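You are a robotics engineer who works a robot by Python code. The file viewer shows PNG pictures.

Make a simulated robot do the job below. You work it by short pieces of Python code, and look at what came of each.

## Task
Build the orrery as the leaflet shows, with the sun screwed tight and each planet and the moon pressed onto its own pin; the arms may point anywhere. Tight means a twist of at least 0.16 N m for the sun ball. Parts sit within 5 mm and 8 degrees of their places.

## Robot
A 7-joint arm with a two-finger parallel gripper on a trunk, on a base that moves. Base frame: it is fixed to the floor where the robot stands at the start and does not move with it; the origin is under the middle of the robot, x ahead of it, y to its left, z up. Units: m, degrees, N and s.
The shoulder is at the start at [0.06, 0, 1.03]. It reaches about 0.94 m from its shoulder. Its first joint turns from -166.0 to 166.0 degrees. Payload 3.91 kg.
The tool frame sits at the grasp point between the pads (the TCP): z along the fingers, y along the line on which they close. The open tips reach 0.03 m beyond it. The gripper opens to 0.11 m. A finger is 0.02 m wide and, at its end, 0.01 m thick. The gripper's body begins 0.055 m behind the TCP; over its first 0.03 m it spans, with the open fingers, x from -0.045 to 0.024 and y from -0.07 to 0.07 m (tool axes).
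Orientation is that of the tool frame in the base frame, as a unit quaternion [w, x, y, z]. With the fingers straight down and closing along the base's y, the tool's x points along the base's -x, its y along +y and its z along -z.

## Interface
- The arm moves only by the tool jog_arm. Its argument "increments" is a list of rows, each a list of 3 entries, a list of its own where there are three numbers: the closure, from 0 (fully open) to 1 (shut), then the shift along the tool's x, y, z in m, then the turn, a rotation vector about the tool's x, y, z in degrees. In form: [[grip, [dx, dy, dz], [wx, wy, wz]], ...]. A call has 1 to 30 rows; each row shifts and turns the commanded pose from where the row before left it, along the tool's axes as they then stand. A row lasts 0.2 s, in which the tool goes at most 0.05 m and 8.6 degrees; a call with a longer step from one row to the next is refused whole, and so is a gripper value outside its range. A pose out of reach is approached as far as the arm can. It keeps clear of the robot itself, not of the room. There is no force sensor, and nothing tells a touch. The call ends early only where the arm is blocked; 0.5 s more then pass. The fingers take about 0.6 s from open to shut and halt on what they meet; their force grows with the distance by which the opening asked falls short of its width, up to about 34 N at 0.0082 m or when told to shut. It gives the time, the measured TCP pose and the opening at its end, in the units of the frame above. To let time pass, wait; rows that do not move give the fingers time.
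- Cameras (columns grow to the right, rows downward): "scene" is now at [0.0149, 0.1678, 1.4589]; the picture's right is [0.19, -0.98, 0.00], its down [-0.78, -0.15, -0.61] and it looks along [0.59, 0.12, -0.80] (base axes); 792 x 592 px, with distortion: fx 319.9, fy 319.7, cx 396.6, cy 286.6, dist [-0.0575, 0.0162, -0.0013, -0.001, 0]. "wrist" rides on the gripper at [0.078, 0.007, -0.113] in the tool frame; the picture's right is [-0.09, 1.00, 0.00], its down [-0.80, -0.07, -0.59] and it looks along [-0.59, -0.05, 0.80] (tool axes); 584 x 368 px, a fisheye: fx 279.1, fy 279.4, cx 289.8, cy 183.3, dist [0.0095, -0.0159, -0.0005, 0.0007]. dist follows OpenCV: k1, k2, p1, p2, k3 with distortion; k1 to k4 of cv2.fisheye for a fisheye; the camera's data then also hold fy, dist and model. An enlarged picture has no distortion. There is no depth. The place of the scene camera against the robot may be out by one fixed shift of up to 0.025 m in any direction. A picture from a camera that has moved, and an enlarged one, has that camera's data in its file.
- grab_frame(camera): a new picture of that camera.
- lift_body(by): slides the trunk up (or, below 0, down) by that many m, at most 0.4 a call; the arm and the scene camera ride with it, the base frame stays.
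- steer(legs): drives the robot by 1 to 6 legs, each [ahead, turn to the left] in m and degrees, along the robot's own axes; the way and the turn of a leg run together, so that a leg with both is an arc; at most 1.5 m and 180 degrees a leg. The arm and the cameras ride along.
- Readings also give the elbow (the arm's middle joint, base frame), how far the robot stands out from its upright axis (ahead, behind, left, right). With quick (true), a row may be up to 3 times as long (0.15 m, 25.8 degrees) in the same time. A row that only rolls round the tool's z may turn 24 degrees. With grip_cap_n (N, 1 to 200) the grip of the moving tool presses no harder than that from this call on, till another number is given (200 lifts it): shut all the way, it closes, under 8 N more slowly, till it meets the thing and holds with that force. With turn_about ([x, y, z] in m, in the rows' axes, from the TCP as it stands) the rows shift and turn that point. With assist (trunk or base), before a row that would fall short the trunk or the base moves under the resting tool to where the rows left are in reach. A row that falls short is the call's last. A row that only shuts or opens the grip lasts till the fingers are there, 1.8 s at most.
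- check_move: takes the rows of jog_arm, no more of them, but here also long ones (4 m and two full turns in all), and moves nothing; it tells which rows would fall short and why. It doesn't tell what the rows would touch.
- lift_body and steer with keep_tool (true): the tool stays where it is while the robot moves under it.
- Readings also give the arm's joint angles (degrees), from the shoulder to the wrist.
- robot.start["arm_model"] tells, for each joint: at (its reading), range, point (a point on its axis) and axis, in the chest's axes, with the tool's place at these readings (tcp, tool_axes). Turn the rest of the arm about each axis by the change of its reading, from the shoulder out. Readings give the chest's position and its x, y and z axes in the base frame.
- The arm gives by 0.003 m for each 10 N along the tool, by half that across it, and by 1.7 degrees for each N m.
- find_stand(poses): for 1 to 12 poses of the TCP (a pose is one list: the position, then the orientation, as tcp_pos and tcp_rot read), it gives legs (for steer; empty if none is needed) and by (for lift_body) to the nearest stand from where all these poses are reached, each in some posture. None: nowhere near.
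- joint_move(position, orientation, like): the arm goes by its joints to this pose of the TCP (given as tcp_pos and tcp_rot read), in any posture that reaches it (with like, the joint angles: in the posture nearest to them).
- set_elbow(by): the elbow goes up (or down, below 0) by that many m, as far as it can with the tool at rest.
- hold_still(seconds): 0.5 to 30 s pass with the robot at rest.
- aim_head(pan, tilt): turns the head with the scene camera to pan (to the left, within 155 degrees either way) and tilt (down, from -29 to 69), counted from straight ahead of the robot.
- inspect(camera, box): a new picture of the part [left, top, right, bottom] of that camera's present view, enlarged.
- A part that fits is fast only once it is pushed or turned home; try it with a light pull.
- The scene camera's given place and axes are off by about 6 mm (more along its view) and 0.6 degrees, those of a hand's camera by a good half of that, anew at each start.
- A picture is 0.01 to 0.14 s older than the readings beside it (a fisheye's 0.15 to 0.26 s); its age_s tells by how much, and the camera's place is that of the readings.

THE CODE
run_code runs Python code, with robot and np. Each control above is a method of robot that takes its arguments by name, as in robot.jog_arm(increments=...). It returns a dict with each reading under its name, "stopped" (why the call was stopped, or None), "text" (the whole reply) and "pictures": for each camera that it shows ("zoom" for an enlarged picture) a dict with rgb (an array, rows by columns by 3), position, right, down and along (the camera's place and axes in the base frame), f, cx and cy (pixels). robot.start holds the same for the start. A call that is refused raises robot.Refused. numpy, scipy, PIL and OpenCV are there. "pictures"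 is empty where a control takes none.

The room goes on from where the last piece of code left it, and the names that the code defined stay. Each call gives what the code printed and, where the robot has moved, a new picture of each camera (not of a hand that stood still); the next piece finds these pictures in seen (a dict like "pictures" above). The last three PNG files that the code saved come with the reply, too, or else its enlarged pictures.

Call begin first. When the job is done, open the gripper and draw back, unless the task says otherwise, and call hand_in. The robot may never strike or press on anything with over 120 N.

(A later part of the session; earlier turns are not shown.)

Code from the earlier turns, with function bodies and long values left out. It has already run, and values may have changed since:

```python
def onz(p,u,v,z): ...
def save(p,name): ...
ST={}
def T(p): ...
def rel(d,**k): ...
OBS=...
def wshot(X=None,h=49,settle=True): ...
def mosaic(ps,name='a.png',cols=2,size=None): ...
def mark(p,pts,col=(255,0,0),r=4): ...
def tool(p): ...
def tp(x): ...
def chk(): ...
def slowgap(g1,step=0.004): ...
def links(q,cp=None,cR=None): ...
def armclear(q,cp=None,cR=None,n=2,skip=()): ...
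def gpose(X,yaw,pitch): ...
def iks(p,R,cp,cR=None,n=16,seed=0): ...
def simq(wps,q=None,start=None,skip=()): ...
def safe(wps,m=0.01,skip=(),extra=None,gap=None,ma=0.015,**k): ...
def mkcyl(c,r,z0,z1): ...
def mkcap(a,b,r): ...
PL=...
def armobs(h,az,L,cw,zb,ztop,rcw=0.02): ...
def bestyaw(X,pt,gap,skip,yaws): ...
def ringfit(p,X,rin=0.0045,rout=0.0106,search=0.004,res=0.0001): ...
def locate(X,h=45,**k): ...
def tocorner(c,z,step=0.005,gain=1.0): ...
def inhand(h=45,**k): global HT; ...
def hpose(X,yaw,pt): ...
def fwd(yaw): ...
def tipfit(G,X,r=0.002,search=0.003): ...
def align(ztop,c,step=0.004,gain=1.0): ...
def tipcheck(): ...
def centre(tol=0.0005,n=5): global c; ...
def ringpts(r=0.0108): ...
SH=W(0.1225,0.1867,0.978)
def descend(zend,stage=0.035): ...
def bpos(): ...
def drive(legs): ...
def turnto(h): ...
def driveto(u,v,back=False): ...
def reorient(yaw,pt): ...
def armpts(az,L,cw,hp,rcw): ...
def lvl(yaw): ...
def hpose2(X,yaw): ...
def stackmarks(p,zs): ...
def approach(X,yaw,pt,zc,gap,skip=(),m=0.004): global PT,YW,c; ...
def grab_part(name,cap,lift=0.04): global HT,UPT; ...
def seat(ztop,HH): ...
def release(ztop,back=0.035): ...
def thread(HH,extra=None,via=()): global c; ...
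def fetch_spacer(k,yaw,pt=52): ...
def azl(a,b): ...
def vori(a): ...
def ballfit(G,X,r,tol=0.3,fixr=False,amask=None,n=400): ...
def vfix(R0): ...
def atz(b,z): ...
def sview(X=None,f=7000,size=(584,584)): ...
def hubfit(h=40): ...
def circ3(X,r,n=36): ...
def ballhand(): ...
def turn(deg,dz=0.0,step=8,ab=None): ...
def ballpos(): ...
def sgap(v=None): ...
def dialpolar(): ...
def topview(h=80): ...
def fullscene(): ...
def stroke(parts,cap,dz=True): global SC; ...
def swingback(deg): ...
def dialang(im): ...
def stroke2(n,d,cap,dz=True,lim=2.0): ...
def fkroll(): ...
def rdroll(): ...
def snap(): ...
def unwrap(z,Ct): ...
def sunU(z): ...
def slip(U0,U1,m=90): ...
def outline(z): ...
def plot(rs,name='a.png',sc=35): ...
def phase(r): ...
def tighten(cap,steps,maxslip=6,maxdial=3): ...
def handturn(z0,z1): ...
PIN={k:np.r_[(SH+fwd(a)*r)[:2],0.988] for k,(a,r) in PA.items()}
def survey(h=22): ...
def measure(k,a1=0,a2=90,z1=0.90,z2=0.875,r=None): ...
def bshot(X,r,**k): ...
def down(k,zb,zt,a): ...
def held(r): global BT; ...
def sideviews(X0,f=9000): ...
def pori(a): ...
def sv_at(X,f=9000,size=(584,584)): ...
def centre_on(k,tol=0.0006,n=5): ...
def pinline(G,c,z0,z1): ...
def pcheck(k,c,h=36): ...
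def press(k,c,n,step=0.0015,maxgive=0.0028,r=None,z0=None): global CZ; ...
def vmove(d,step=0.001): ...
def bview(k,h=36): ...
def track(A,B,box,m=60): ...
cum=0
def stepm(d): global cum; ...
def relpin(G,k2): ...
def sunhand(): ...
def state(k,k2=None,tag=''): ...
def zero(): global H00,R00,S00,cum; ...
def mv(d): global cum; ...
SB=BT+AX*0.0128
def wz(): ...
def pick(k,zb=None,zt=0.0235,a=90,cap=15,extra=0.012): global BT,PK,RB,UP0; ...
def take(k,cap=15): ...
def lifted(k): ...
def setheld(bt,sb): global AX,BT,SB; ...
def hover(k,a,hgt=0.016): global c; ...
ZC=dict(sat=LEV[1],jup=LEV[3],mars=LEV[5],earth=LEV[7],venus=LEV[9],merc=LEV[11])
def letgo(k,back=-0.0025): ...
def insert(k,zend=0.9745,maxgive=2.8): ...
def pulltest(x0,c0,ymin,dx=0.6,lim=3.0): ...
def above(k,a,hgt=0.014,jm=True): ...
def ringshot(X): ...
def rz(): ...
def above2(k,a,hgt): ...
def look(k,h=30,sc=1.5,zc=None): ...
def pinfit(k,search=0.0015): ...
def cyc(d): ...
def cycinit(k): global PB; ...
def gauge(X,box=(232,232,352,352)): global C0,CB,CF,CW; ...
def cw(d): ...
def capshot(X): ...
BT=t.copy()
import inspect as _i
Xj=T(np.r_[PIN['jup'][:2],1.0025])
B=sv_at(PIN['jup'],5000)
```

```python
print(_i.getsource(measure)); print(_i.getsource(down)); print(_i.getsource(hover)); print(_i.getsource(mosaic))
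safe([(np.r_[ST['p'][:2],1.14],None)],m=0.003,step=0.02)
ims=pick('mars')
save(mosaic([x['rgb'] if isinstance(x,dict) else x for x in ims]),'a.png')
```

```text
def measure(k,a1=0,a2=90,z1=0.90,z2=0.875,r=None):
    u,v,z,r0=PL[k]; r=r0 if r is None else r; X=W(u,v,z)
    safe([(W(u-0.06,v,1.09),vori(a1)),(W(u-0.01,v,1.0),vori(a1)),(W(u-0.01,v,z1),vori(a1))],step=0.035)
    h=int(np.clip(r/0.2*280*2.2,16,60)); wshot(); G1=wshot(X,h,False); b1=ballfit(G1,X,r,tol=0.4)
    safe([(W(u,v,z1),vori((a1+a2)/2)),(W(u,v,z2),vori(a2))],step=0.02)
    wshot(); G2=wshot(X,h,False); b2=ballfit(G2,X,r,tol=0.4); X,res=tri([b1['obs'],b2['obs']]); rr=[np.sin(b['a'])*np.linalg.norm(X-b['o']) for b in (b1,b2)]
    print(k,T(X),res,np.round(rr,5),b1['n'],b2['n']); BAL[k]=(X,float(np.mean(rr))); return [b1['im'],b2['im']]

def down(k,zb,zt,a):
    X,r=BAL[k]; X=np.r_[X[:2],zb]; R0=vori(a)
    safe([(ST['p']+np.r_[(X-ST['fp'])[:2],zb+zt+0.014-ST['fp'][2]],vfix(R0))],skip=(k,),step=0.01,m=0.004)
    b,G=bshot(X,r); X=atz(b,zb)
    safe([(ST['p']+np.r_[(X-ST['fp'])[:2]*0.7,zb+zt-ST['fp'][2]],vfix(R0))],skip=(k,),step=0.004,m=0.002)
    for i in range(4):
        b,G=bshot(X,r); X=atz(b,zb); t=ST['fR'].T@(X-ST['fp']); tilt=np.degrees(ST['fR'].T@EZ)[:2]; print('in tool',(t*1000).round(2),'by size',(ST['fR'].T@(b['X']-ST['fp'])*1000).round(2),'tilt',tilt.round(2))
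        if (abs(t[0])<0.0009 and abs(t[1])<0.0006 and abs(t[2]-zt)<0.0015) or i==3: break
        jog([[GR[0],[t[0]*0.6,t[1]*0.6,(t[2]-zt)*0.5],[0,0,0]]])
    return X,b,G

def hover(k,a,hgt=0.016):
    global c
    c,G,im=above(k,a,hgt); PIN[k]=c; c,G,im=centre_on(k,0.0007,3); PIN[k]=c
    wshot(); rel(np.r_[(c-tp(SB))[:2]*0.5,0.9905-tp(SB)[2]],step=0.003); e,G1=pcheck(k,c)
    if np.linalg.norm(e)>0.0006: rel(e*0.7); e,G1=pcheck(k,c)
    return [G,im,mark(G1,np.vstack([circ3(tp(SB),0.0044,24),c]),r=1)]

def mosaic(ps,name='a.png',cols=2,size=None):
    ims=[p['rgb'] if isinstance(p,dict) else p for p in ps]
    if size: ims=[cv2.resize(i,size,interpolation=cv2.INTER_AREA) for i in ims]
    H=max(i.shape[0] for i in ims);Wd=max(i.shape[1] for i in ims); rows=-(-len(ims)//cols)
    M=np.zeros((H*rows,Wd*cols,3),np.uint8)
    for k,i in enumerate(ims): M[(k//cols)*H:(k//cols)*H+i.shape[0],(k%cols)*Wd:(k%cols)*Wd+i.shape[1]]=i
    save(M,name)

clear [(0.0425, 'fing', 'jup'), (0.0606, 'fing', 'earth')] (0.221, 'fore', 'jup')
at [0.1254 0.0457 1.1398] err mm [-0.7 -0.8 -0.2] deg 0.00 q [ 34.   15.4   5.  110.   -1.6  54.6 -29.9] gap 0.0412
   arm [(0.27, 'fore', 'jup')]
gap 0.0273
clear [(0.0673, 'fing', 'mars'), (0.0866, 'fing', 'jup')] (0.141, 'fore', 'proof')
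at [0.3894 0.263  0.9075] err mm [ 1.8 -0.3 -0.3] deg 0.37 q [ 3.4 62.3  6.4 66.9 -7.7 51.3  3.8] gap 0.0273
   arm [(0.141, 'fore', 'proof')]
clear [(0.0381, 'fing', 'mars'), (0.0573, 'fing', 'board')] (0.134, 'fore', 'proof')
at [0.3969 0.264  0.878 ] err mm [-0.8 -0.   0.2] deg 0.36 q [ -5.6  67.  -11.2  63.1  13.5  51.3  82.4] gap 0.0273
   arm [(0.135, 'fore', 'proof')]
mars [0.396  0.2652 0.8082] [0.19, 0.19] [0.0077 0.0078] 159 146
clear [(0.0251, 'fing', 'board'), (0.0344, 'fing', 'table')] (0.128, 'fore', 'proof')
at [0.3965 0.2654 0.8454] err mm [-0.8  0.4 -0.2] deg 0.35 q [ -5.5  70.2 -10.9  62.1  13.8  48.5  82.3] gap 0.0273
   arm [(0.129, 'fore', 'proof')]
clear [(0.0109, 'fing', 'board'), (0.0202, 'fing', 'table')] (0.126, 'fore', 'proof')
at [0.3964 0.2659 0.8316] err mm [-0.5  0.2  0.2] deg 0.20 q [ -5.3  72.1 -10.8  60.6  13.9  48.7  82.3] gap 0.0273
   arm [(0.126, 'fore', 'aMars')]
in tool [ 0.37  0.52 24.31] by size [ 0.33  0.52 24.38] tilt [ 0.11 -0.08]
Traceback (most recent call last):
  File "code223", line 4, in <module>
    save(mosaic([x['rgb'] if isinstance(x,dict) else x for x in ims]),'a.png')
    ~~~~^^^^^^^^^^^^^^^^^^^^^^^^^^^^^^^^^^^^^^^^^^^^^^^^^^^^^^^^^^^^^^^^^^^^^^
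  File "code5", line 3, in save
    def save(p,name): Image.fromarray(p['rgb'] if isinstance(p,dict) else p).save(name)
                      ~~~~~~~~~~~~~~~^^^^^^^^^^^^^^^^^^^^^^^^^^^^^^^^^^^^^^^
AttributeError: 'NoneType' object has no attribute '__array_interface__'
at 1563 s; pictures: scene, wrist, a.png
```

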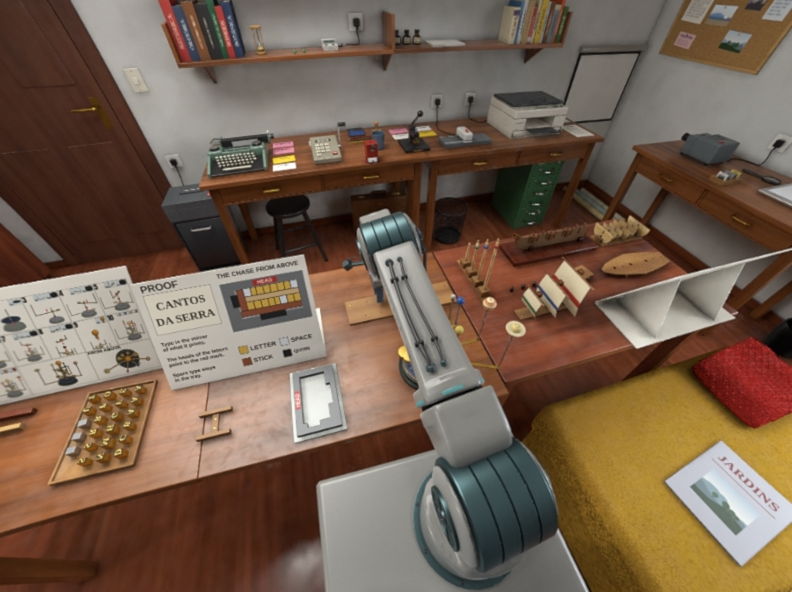

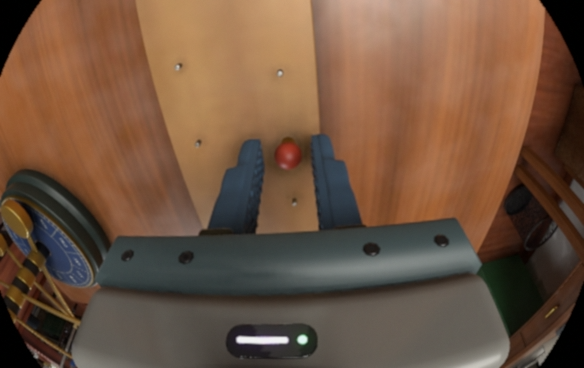

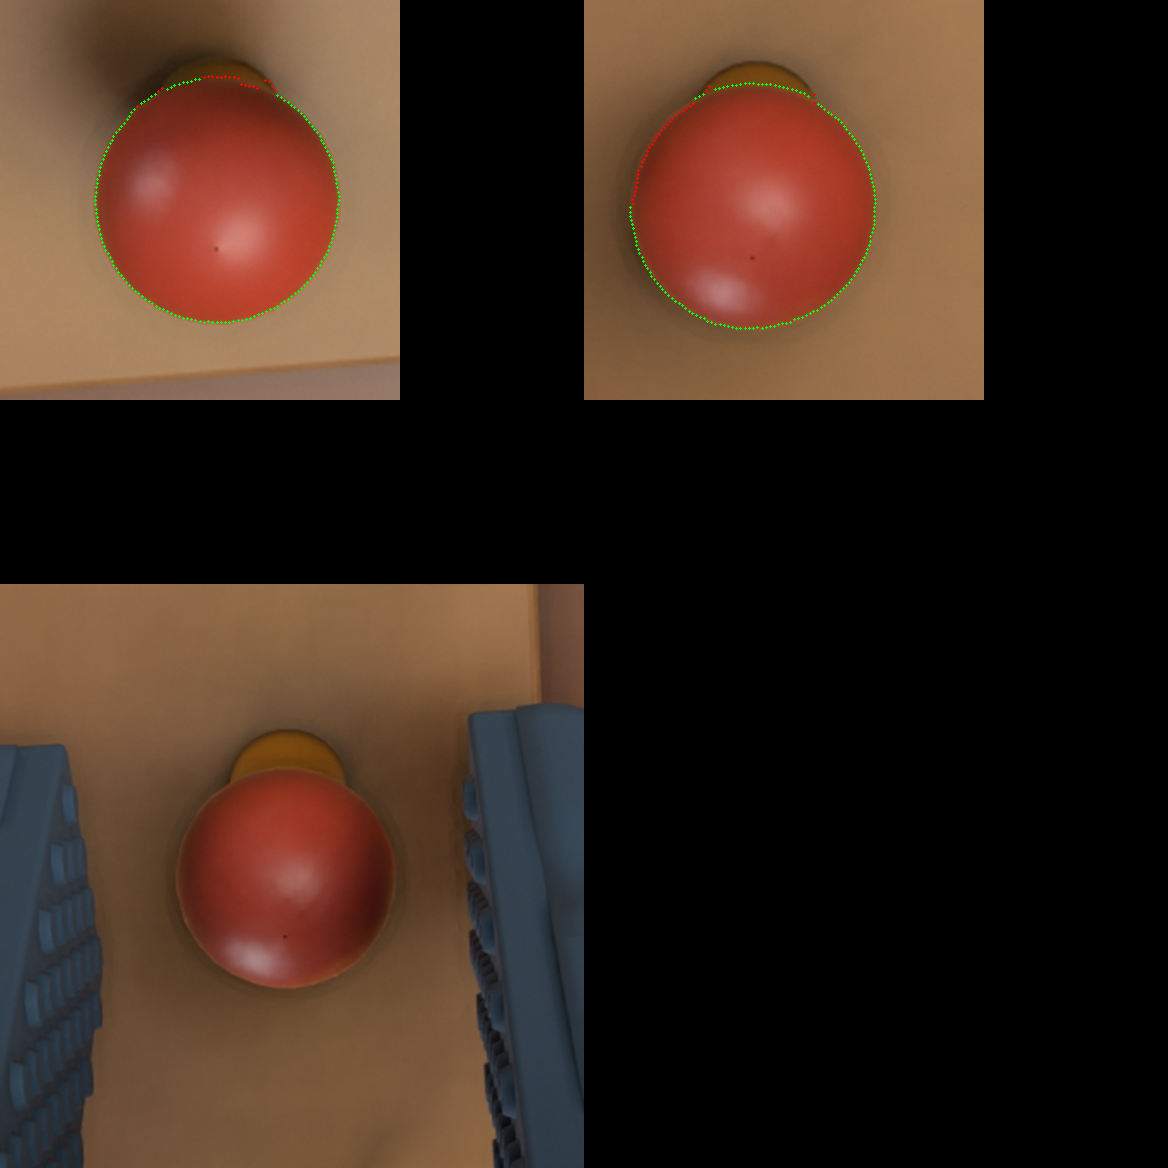

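```python
ims=take('mars'); mosaic(ims)
```

```text
gap 0.0193
gap 0.0142
held [ 0.66  0.16 23.37] gap 0.0142 113
at [0.3975 0.2656 0.8433] err mm [ 0.9 -0.5 -0.5] deg 0.16 q [ -5.5  70.7 -10.9  61.3  13.9  49.3  82.3] gap 0.0142
at [0.3971 0.2648 0.8843] err mm [-0.1 -0.9  1. ] deg 0.00 q [ -5.9  66.4 -11.5  63.3  13.6  51.7  82.3] gap 0.0142
held [-0.17  0.07 24.79] gap 0.0142 127
at 1569 s; pictures: scene, wrist, a.png
```

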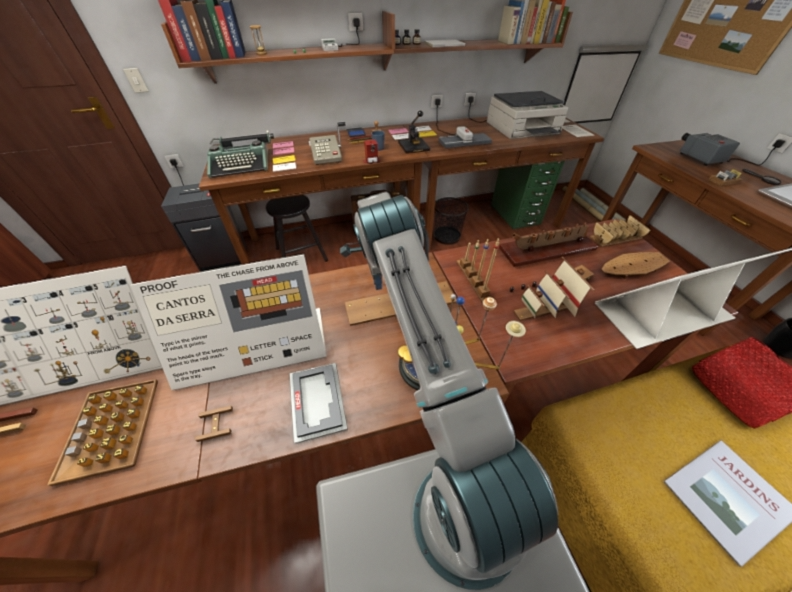

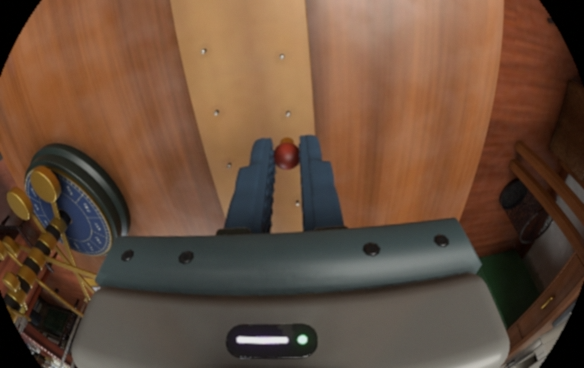

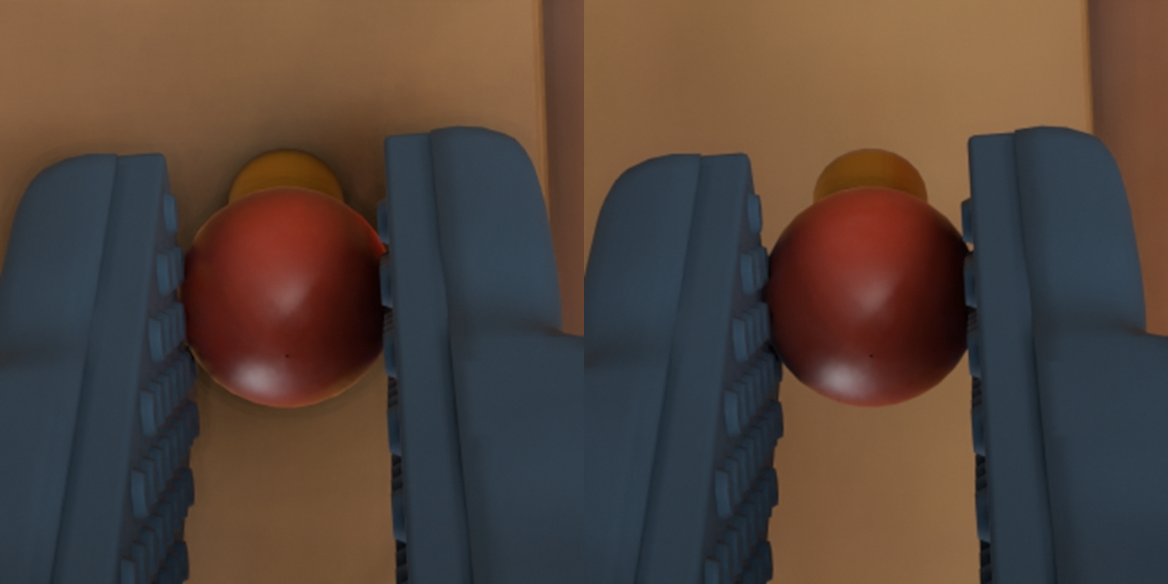

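```python
print(BT)
sv=lifted('mars'); mosaic(sv)
```

```text
[0.0004 0.0005 0.0243]
clear [(0.0762, 'fing', 'board'), (0.08, 'cam', 'proof')] (0.139, 'fore', 'proof')
at [0.2696 0.2412 1.1996] err mm [-0.7  1.  -0.4] deg 0.24 q [ -9.7  24.6 -16.9  86.7   7.2  69.6  81.4] gap 0.0142
   arm [(0.314, 'upper', 'venus')]
jm at [0.079  0.3909 1.4512] [-25.8  -1.5  -5.5  78.6  -0.2 102.9 109.8] elbow [-0.2336  0.2753  1.5416]
at [0.0794 0.3906 1.4509] err mm [ 0.2  0.3 -0.4] deg 0.37 q [-25.9  -1.5  -5.8  78.7   0.  102.7  19.7] gap 0.0142
at 1578 s; pictures: scene, wrist, a.png
```

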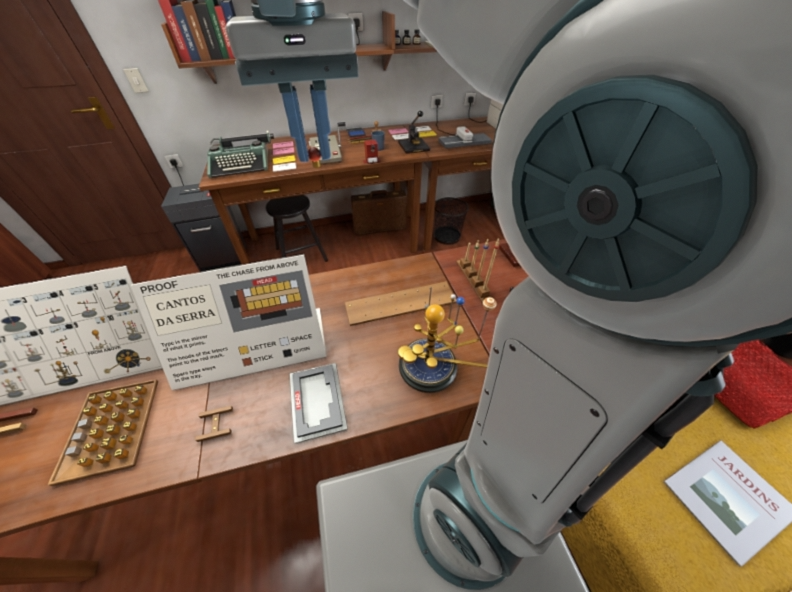

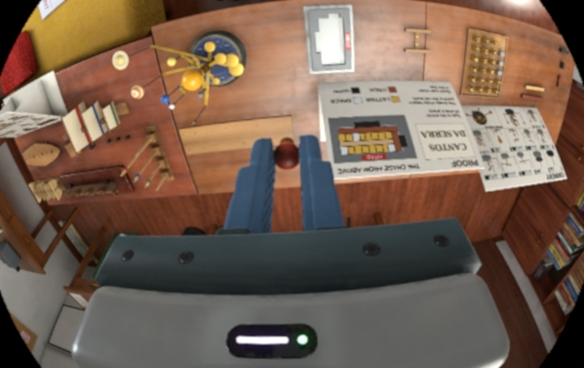

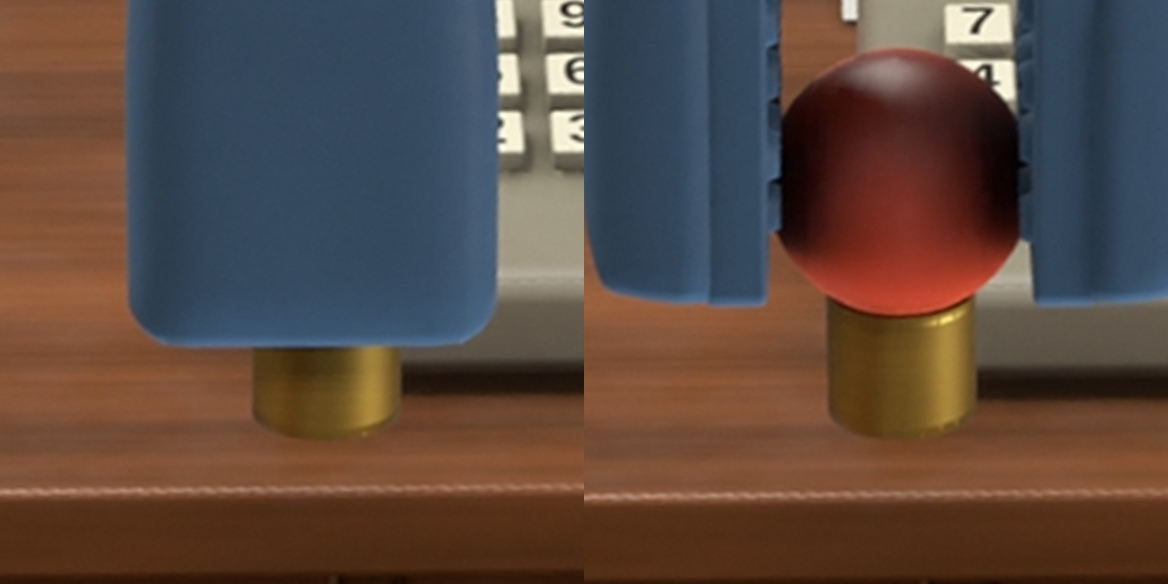

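```python
setheld([-0.55,0.1,24.5],[-0.7,0.1,40.3])
print(T(PIN['mars']))
above2('mars',-76,0.018); G=look('mars')
```

```text
[0.2281 0.157  0.989 ]
jm at [0.2293 0.1584 1.1699] [ 19.   21.4   8.6  95.8  -4.   63.2 -85.5] elbow [-0.0956  0.2163  1.5023]
clear [(0.0252, 'fing', 'aMars'), (0.047, 'fing', 'moon')] (0.185, 'fore', 'sun')
at [0.2256 0.1548 1.0481] err mm [-2.  -2.5  0.8] deg 0.27 q [ 18.3  30.2   7.6 104.2  -6.4  46.  -83.8] gap 0.0142
   arm [(0.186, 'fore', 'sun')]
socket [0.2263 0.1545 1.0081]
at 1583 s; pictures: scene, wrist, a.png
```

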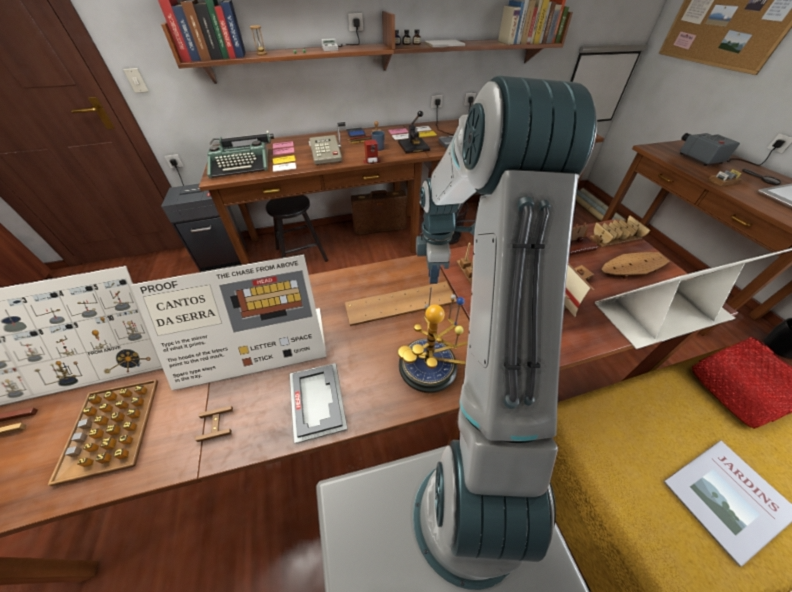

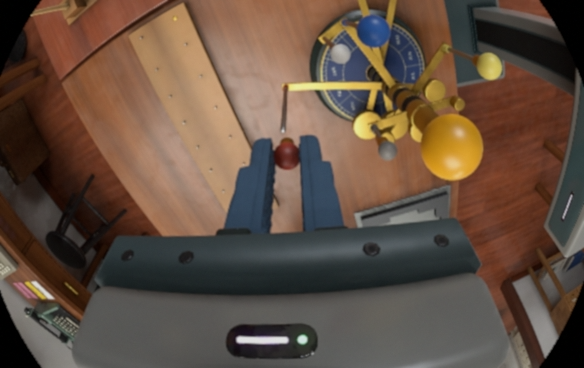

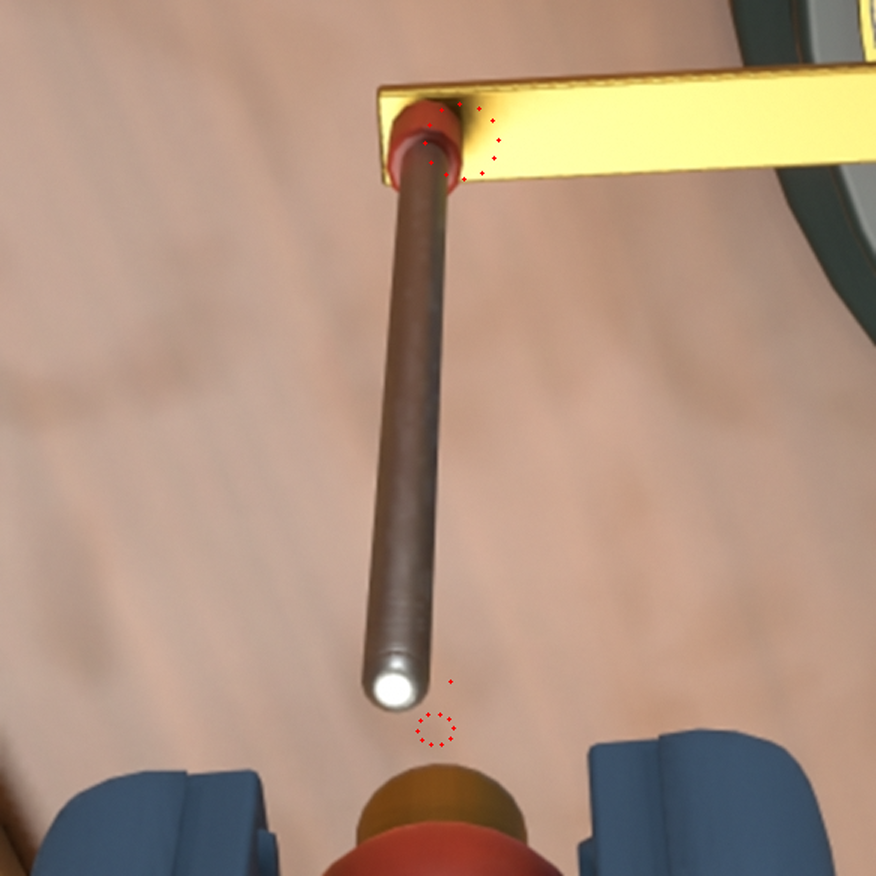

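```python
Xp=onz(G,394/1.5,690/1.5,0.989) if len(_i.signature(onz).parameters)==4 else onz(G,(394/1.5,690/1.5),0.989)
print(T(Xp)); PIN['mars']=np.array(Xp)
c,G1,im=pinfit('mars',0.002); mosaic([G1,im])
Xc=onz(G,424/1.5,162/1.5,ZC['mars']+0.010) if len(_i.signature(onz).parameters)==4 else onz(G,(424/1.5,162/1.5),ZC['mars']+0.010)
print('collar',T(Xc), 'r',np.linalg.norm(T(c)[:2]-np.array(SH)[:2]))
```

```text
[0.2295 0.1541 0.989 ]
pin [0.2296 0.154  0.989 ] [1.07 1.07] socket [0.2263 0.1545 1.0081] off mm [  3.2818  -0.5161 -19.1348]
collar [0.2298 0.1551 0.8852] r 0.4947005884481384
at 1584 s; pictures: scene, wrist, a.png
```

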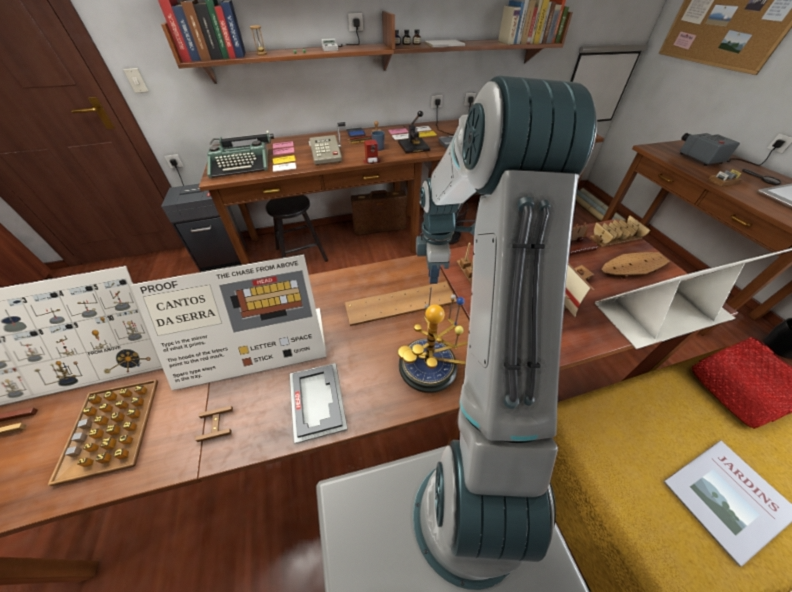

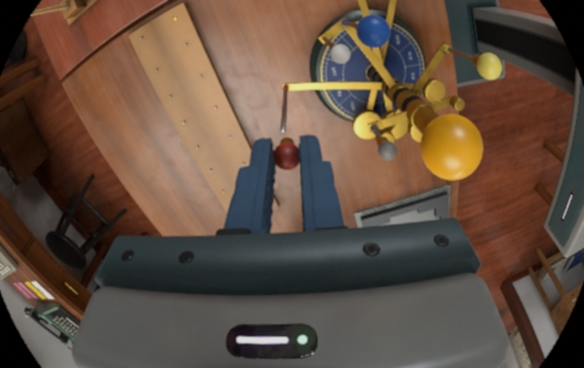

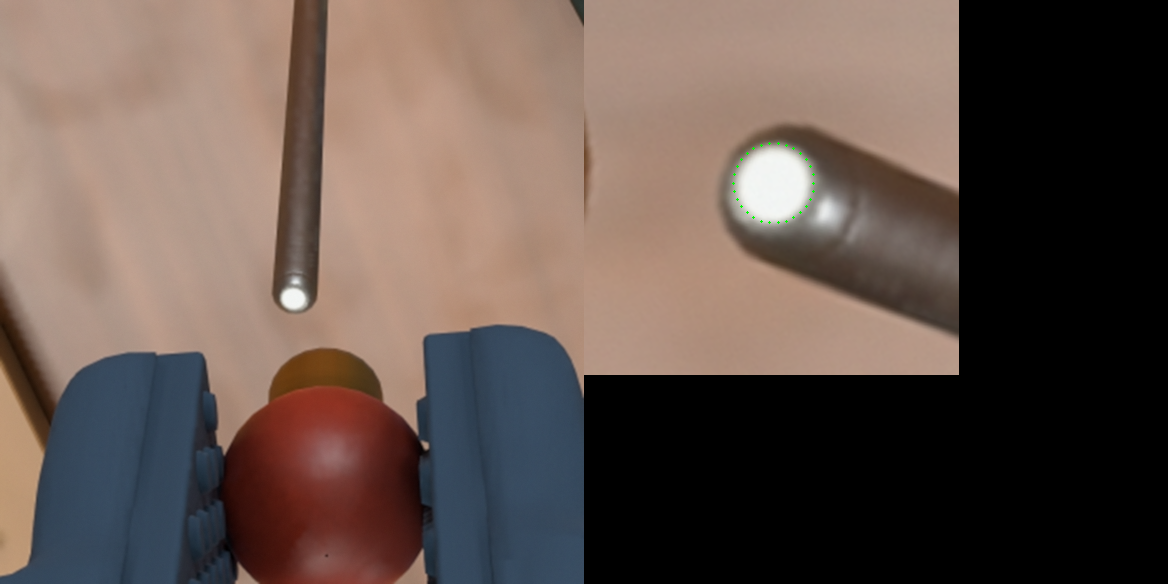

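```python
PIN['mars']=c
c,G,im=centre_on('mars',0.0007,4); PIN['mars']=c
wshot(); rel(np.r_[(c-tp(SB))[:2]*0.5,0.9905-tp(SB)[2]],step=0.003); e,G1=pcheck('mars',c)
if np.linalg.norm(e)>0.0006: rel(e*0.7); e,G1=pcheck('mars',c)
B=sv_at(PIN['mars'],9000)
mosaic([mark(G1,np.vstack([circ3(tp(SB),0.0044,24),c]),r=1),B])
```

```text
pin [0.2296 0.154  0.989 ] [1.07 1.07] socket [0.2263 0.1545 1.0081] off mm [  3.2876  -0.5148 -19.1358]
at [0.2288 0.1545 1.0479] err mm [ 0.8  0.2 -0.5] deg 0.16 q [ 18.3  30.5   7.6 103.6  -6.4  46.2 -83.8] gap 0.0142
pin [0.2292 0.155  0.989 ] [1.06 1.06] socket [0.2285 0.155  1.0076] off mm [  0.7601  -0.049  -18.5707]
at [0.2287 0.1545 1.0481] err mm [-0.5 -0.1  0.1] deg 0.00 q [ 18.3  30.5   7.6 103.7  -6.4  46.2 -83.8] gap 0.0142
pin [0.2293 0.1549 0.989 ] [1.06 1.06] socket [0.2285 0.1549 1.0077] off mm [  0.8028  -0.0289 -18.6697]
at [0.2302 0.1536 1.0482] err mm [ 1.2 -0.6  0.1] deg 0.00 q [ 18.3  30.7   7.6 103.4  -6.4  46.3 -83.8] gap 0.0142
pin [0.2299 0.1547 0.989 ] [1.06 1.06] socket [0.23   0.1543 1.0078] off mm [ -0.1346   0.3576 -18.8337]
at [0.2304 0.1544 1.0306] err mm [ 0.3  0.6 -0.2] deg 0.00 q [ 18.1  32.4   7.4 104.   -6.8  44.1 -83.5] gap 0.0142
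socket [0.2305 0.1545 0.9905] pin sideways 0.55 mm (width 3.8) fore/aft by reading -0.09 gap 0.0142
at 1590 s; pictures: scene, wrist, a.png
```

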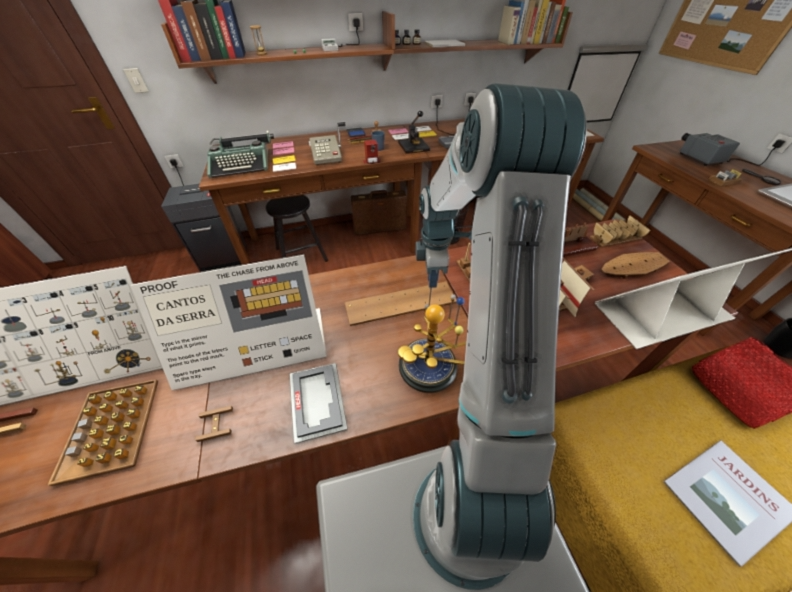

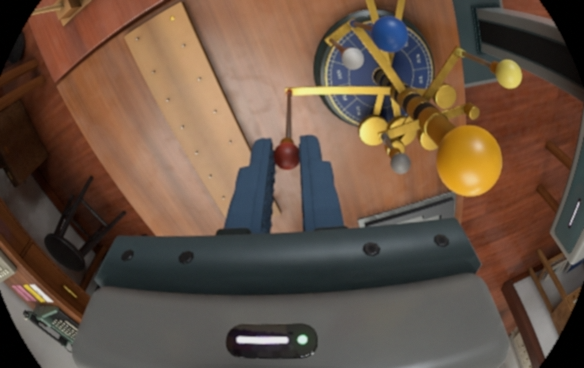

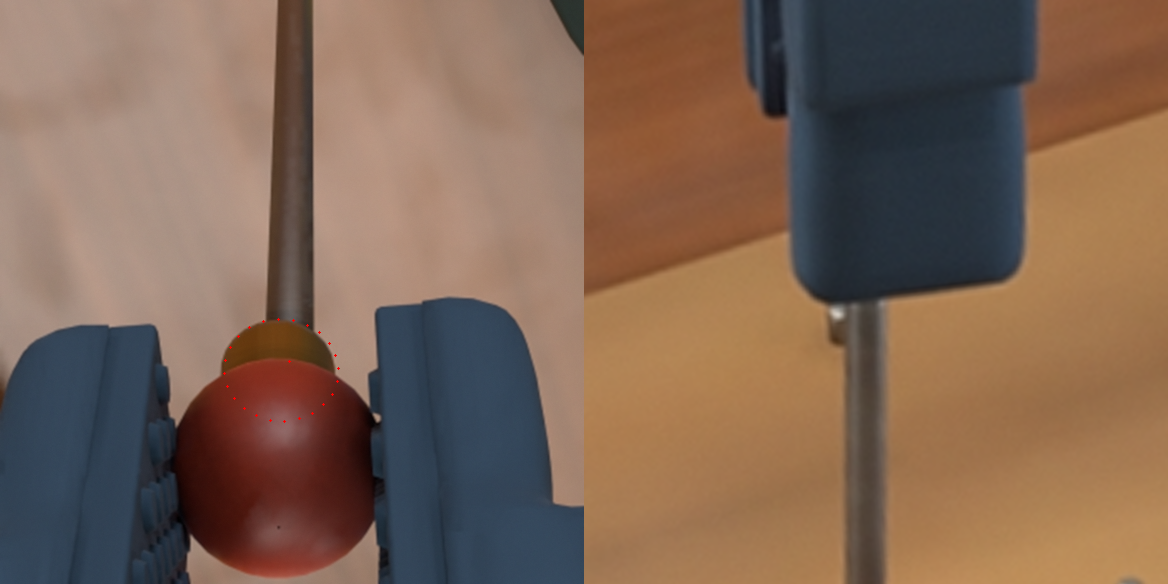

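```python
setheld([-0.55,-0.1,24.5],[-0.7,-0.15,40.3])
e,G1=pcheck('mars',c); rel(e*0.75); e,G1=pcheck('mars',c)
mosaic([mark(G1,np.vstack([circ3(tp(SB),0.0044,24),c]),r=1)],cols=1)
```

```text
socket [0.2308 0.1545 0.9906] pin sideways 0.89 mm (width 3.8) fore/aft by reading -0.11 gap 0.0142
at [0.2304 0.1544 1.0309] err mm [ 0.7 -0.  -0.1] deg 0.00 q [ 18.1  32.3   7.4 104.   -6.8  44.1 -83.5] gap 0.0142
socket [0.2308 0.1545 0.9905] pin sideways 0.89 mm (width 3.8) fore/aft by reading -0.11 gap 0.0142
at 1591 s; pictures: scene, wrist, a.png
```

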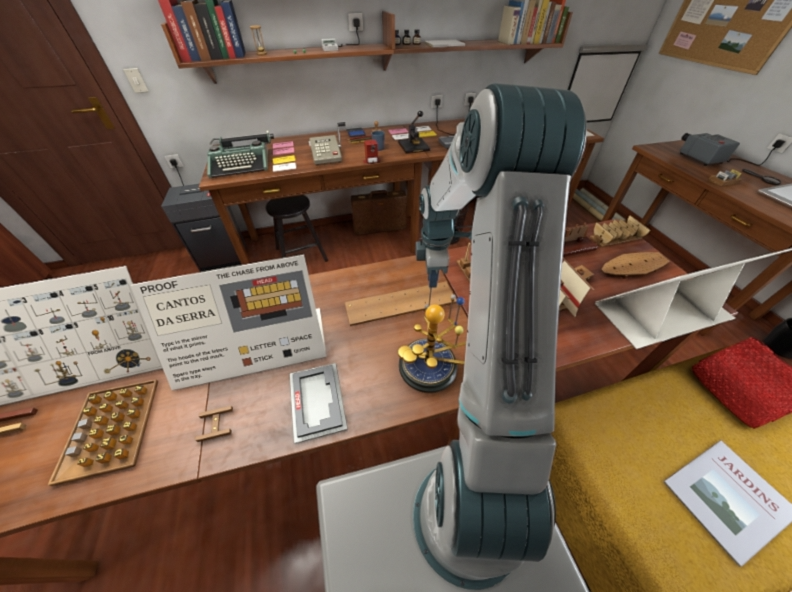

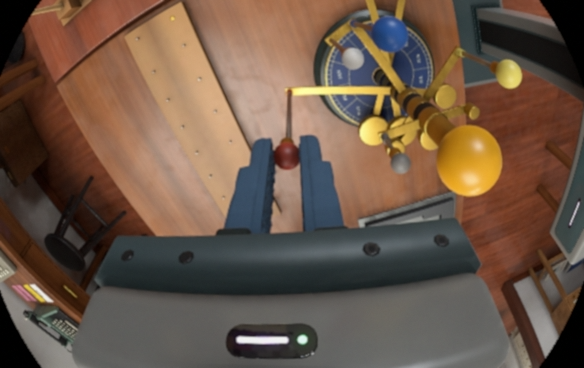

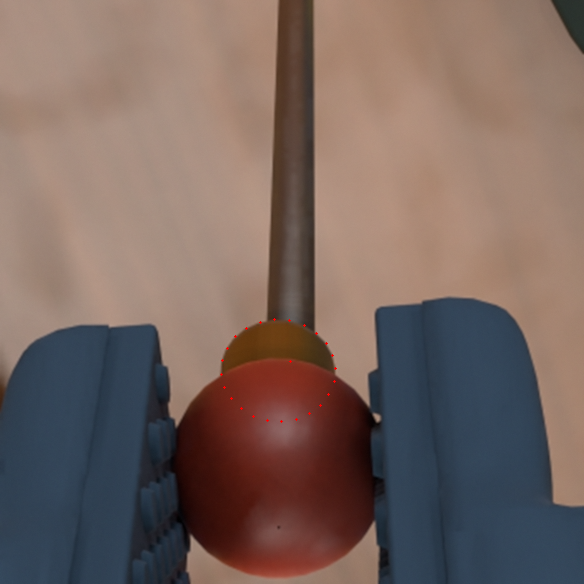

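```python
for i in range(3):
    rel(e*0.6); e,G1=pcheck('mars',c)
    if np.linalg.norm(e)<0.0005: break
mosaic([mark(G1,np.vstack([circ3(tp(SB),0.0044,24),c]),r=1)],cols=1)
```

```text
at [0.2294 0.1544 1.0302] err mm [-0.5 -0.3 -0.7] deg 0.00 q [ 18.1  32.2   7.4 104.2  -6.8  44.  -83.5] gap 0.0142
socket [0.2293 0.1549 0.9904] pin sideways 0.06 mm (width 3.8) fore/aft by reading 0.01 gap 0.0142
at 1592 s; pictures: scene, wrist, a.png
```

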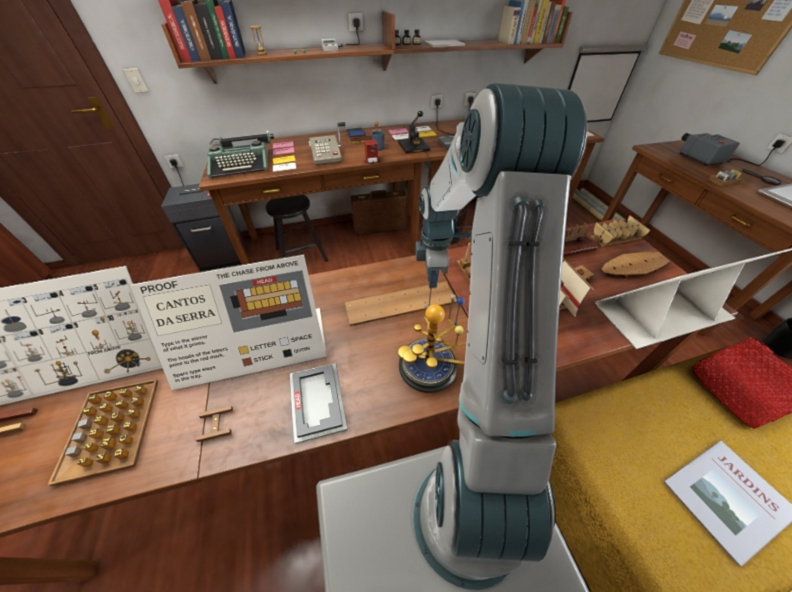

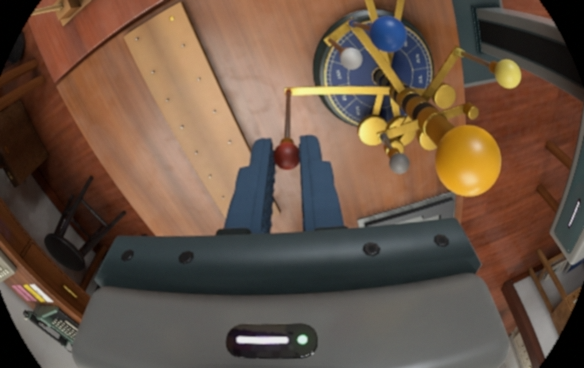

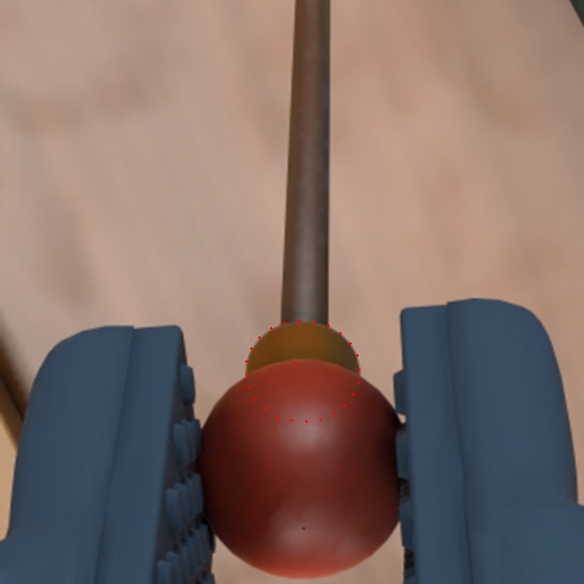

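```python
ims=insert('mars',zend=0.9745); mosaic(ims)
B=sv_at(np.r_[PIN['mars'][:2],0.93],4000); save(B,'b.png')
```

```text
mm per px at collar 0.163 start [0.2293 0.1549 0.9903]
cmd  -3.0 z 0.9882 read [ 1.   0.2 -2.2] give 0.8 collar mm [0.05 0.08] ball [0. 0.]
cmd  -6.0 z 0.9847 read [ 0.3  0.5 -5.6] give 0.4 collar mm [-0.01  0.62] ball [-0.01  0.01]
cmd  -9.0 z 0.9818 read [ 0.   1.7 -8.5] give 0.5 collar mm [-0.12  1.7 ] ball [-0.02 -0.02]
cmd -10.4 z 0.9807 read [ 0.3  0.7 -9.6] give 0.7 collar mm [-0.08  2.  ] ball [-0.02 -0.02]
cmd -11.7 z 0.9795 read [  0.6   0.2 -10.8] give 0.9 collar mm [-0.03  2.31] ball [-0.02 -0.02]
cmd -13.1 z 0.9787 read [  1.8   0.3 -11.7] give 1.4 collar mm [0.97 2.45] ball [-0.02  0.  ]
cmd -14.5 z 0.9780 read [  1.9   0.5 -12.4] give 2.1 collar mm [1.48 2.45] ball [-0.02  0.01]
cmd -15.8 z 0.9771 read [  3.1  -0.3 -13.2] give 2.6 collar mm [2.5  2.43] ball [-0.03  0.05]
at 1603 s; pictures: scene, wrist, a.png, b.png
```

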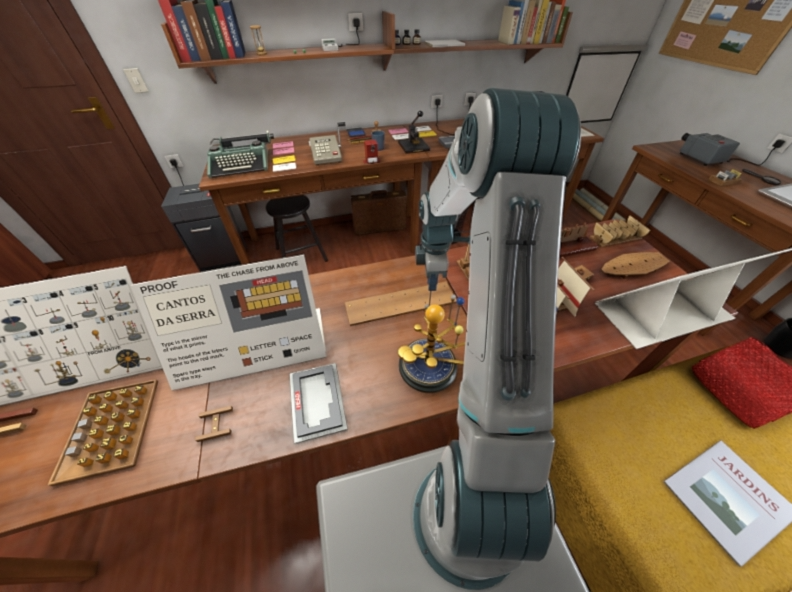

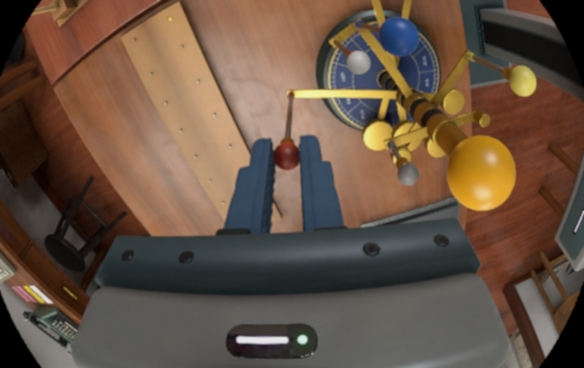

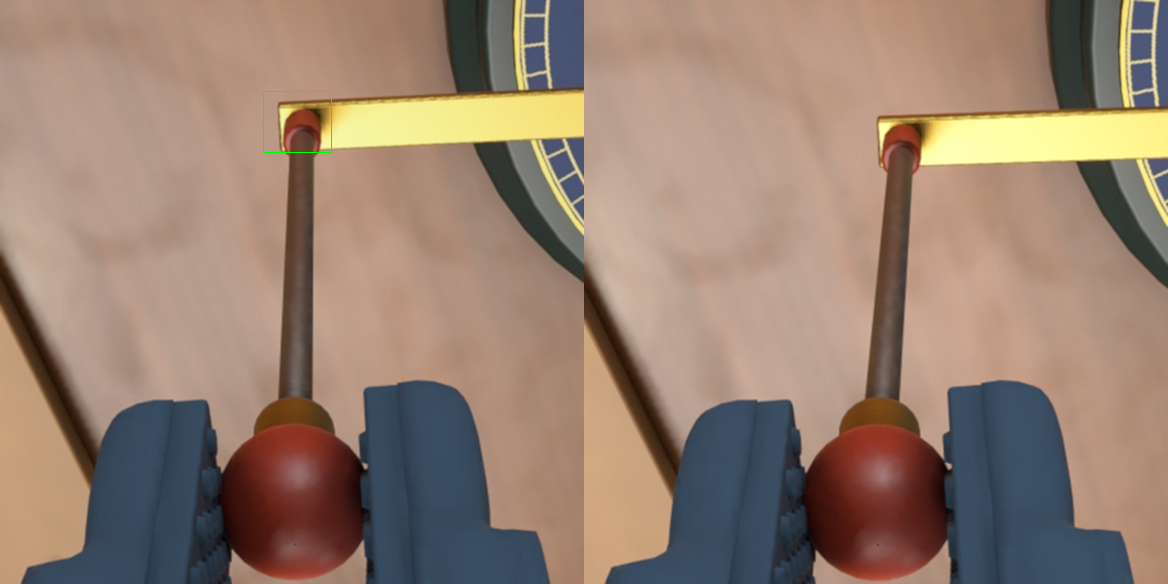

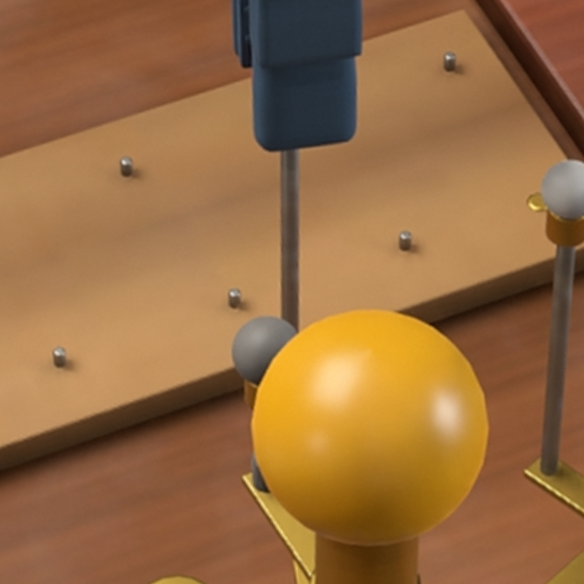

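```python
for d in (0.0015,0.0012,0.001,0.0008,0.0007): cyc(d)
```

```text
cmd -14.3 z 0.9777 read [  2.6  -0.1 -12.6] give 1.7 collar mm [2.03 2.48] ball [-0.03  0.05]
cmd -13.1 z 0.9777 read [  2.3   0.1 -12.6] give 0.5 collar mm [1.37 2.27] ball [-0.03  0.02]
cmd -12.1 z 0.9797 read [  0.5   0.7 -10.6] give 1.5 collar mm [0.56 2.26] ball [-0.02  0.05]
cmd -11.3 z 0.9796 read [  0.    0.1 -10.8] give 0.6 collar mm [-0.08  2.22] ball [-0.03  0.02]
cmd -10.6 z 0.9796 read [ -0.1   0.7 -10.7] give -0.1 collar mm [-0.35  2.25] ball [-0.    0.05]
at 1608 s; pictures: scene, wrist, 4360_zoom.png, 4363_zoom.png, 4366_zoom.png
```

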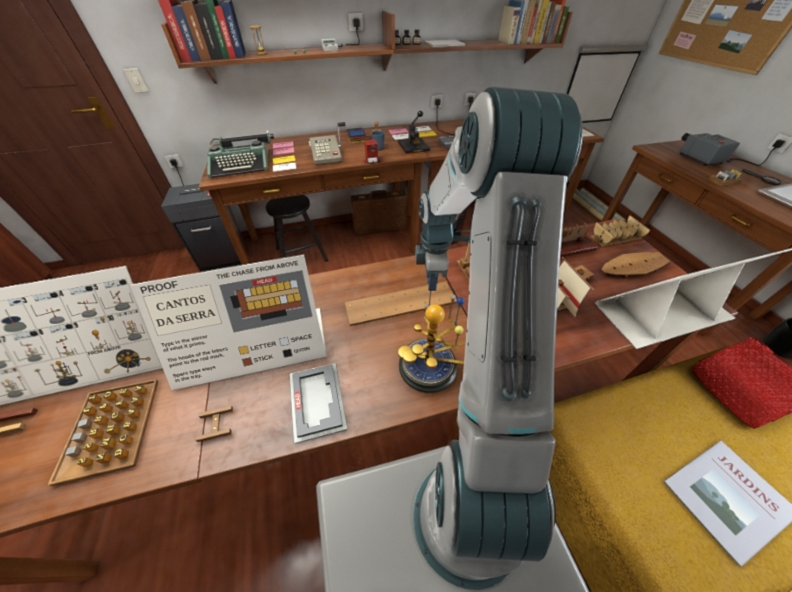

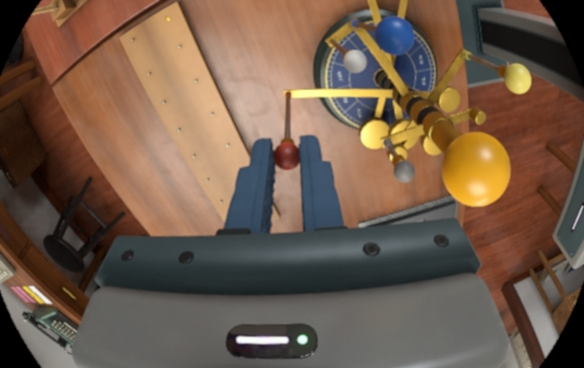

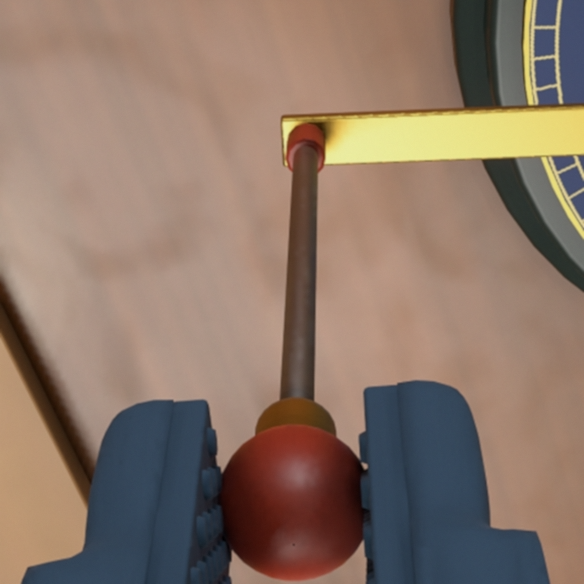

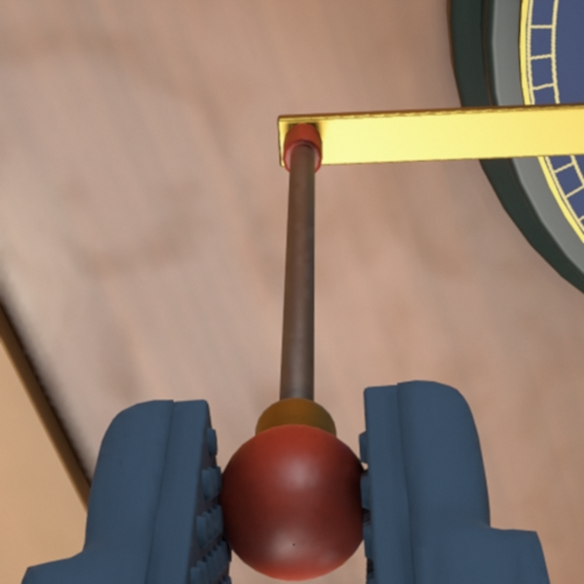

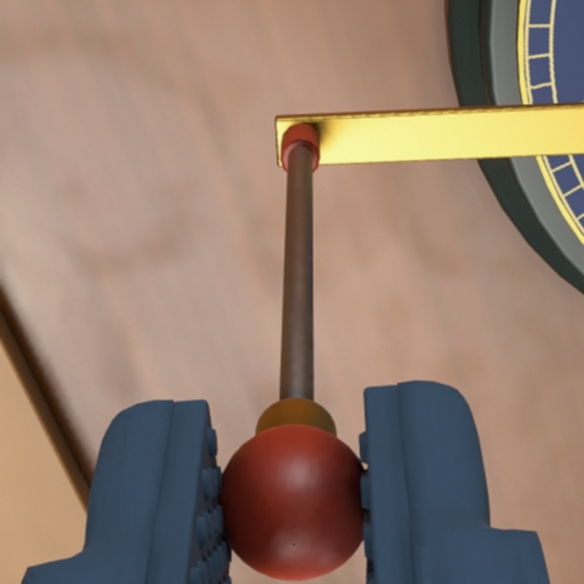

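```python
cyc(0.0007)
```

```text
cmd  -9.9 z 0.9800 read [  0.2   1.1 -10.3] give -0.4 collar mm [-0.76  2.23] ball [-0.01  0.02]
at 1609 s; pictures: scene, wrist, 4370_zoom.png
```

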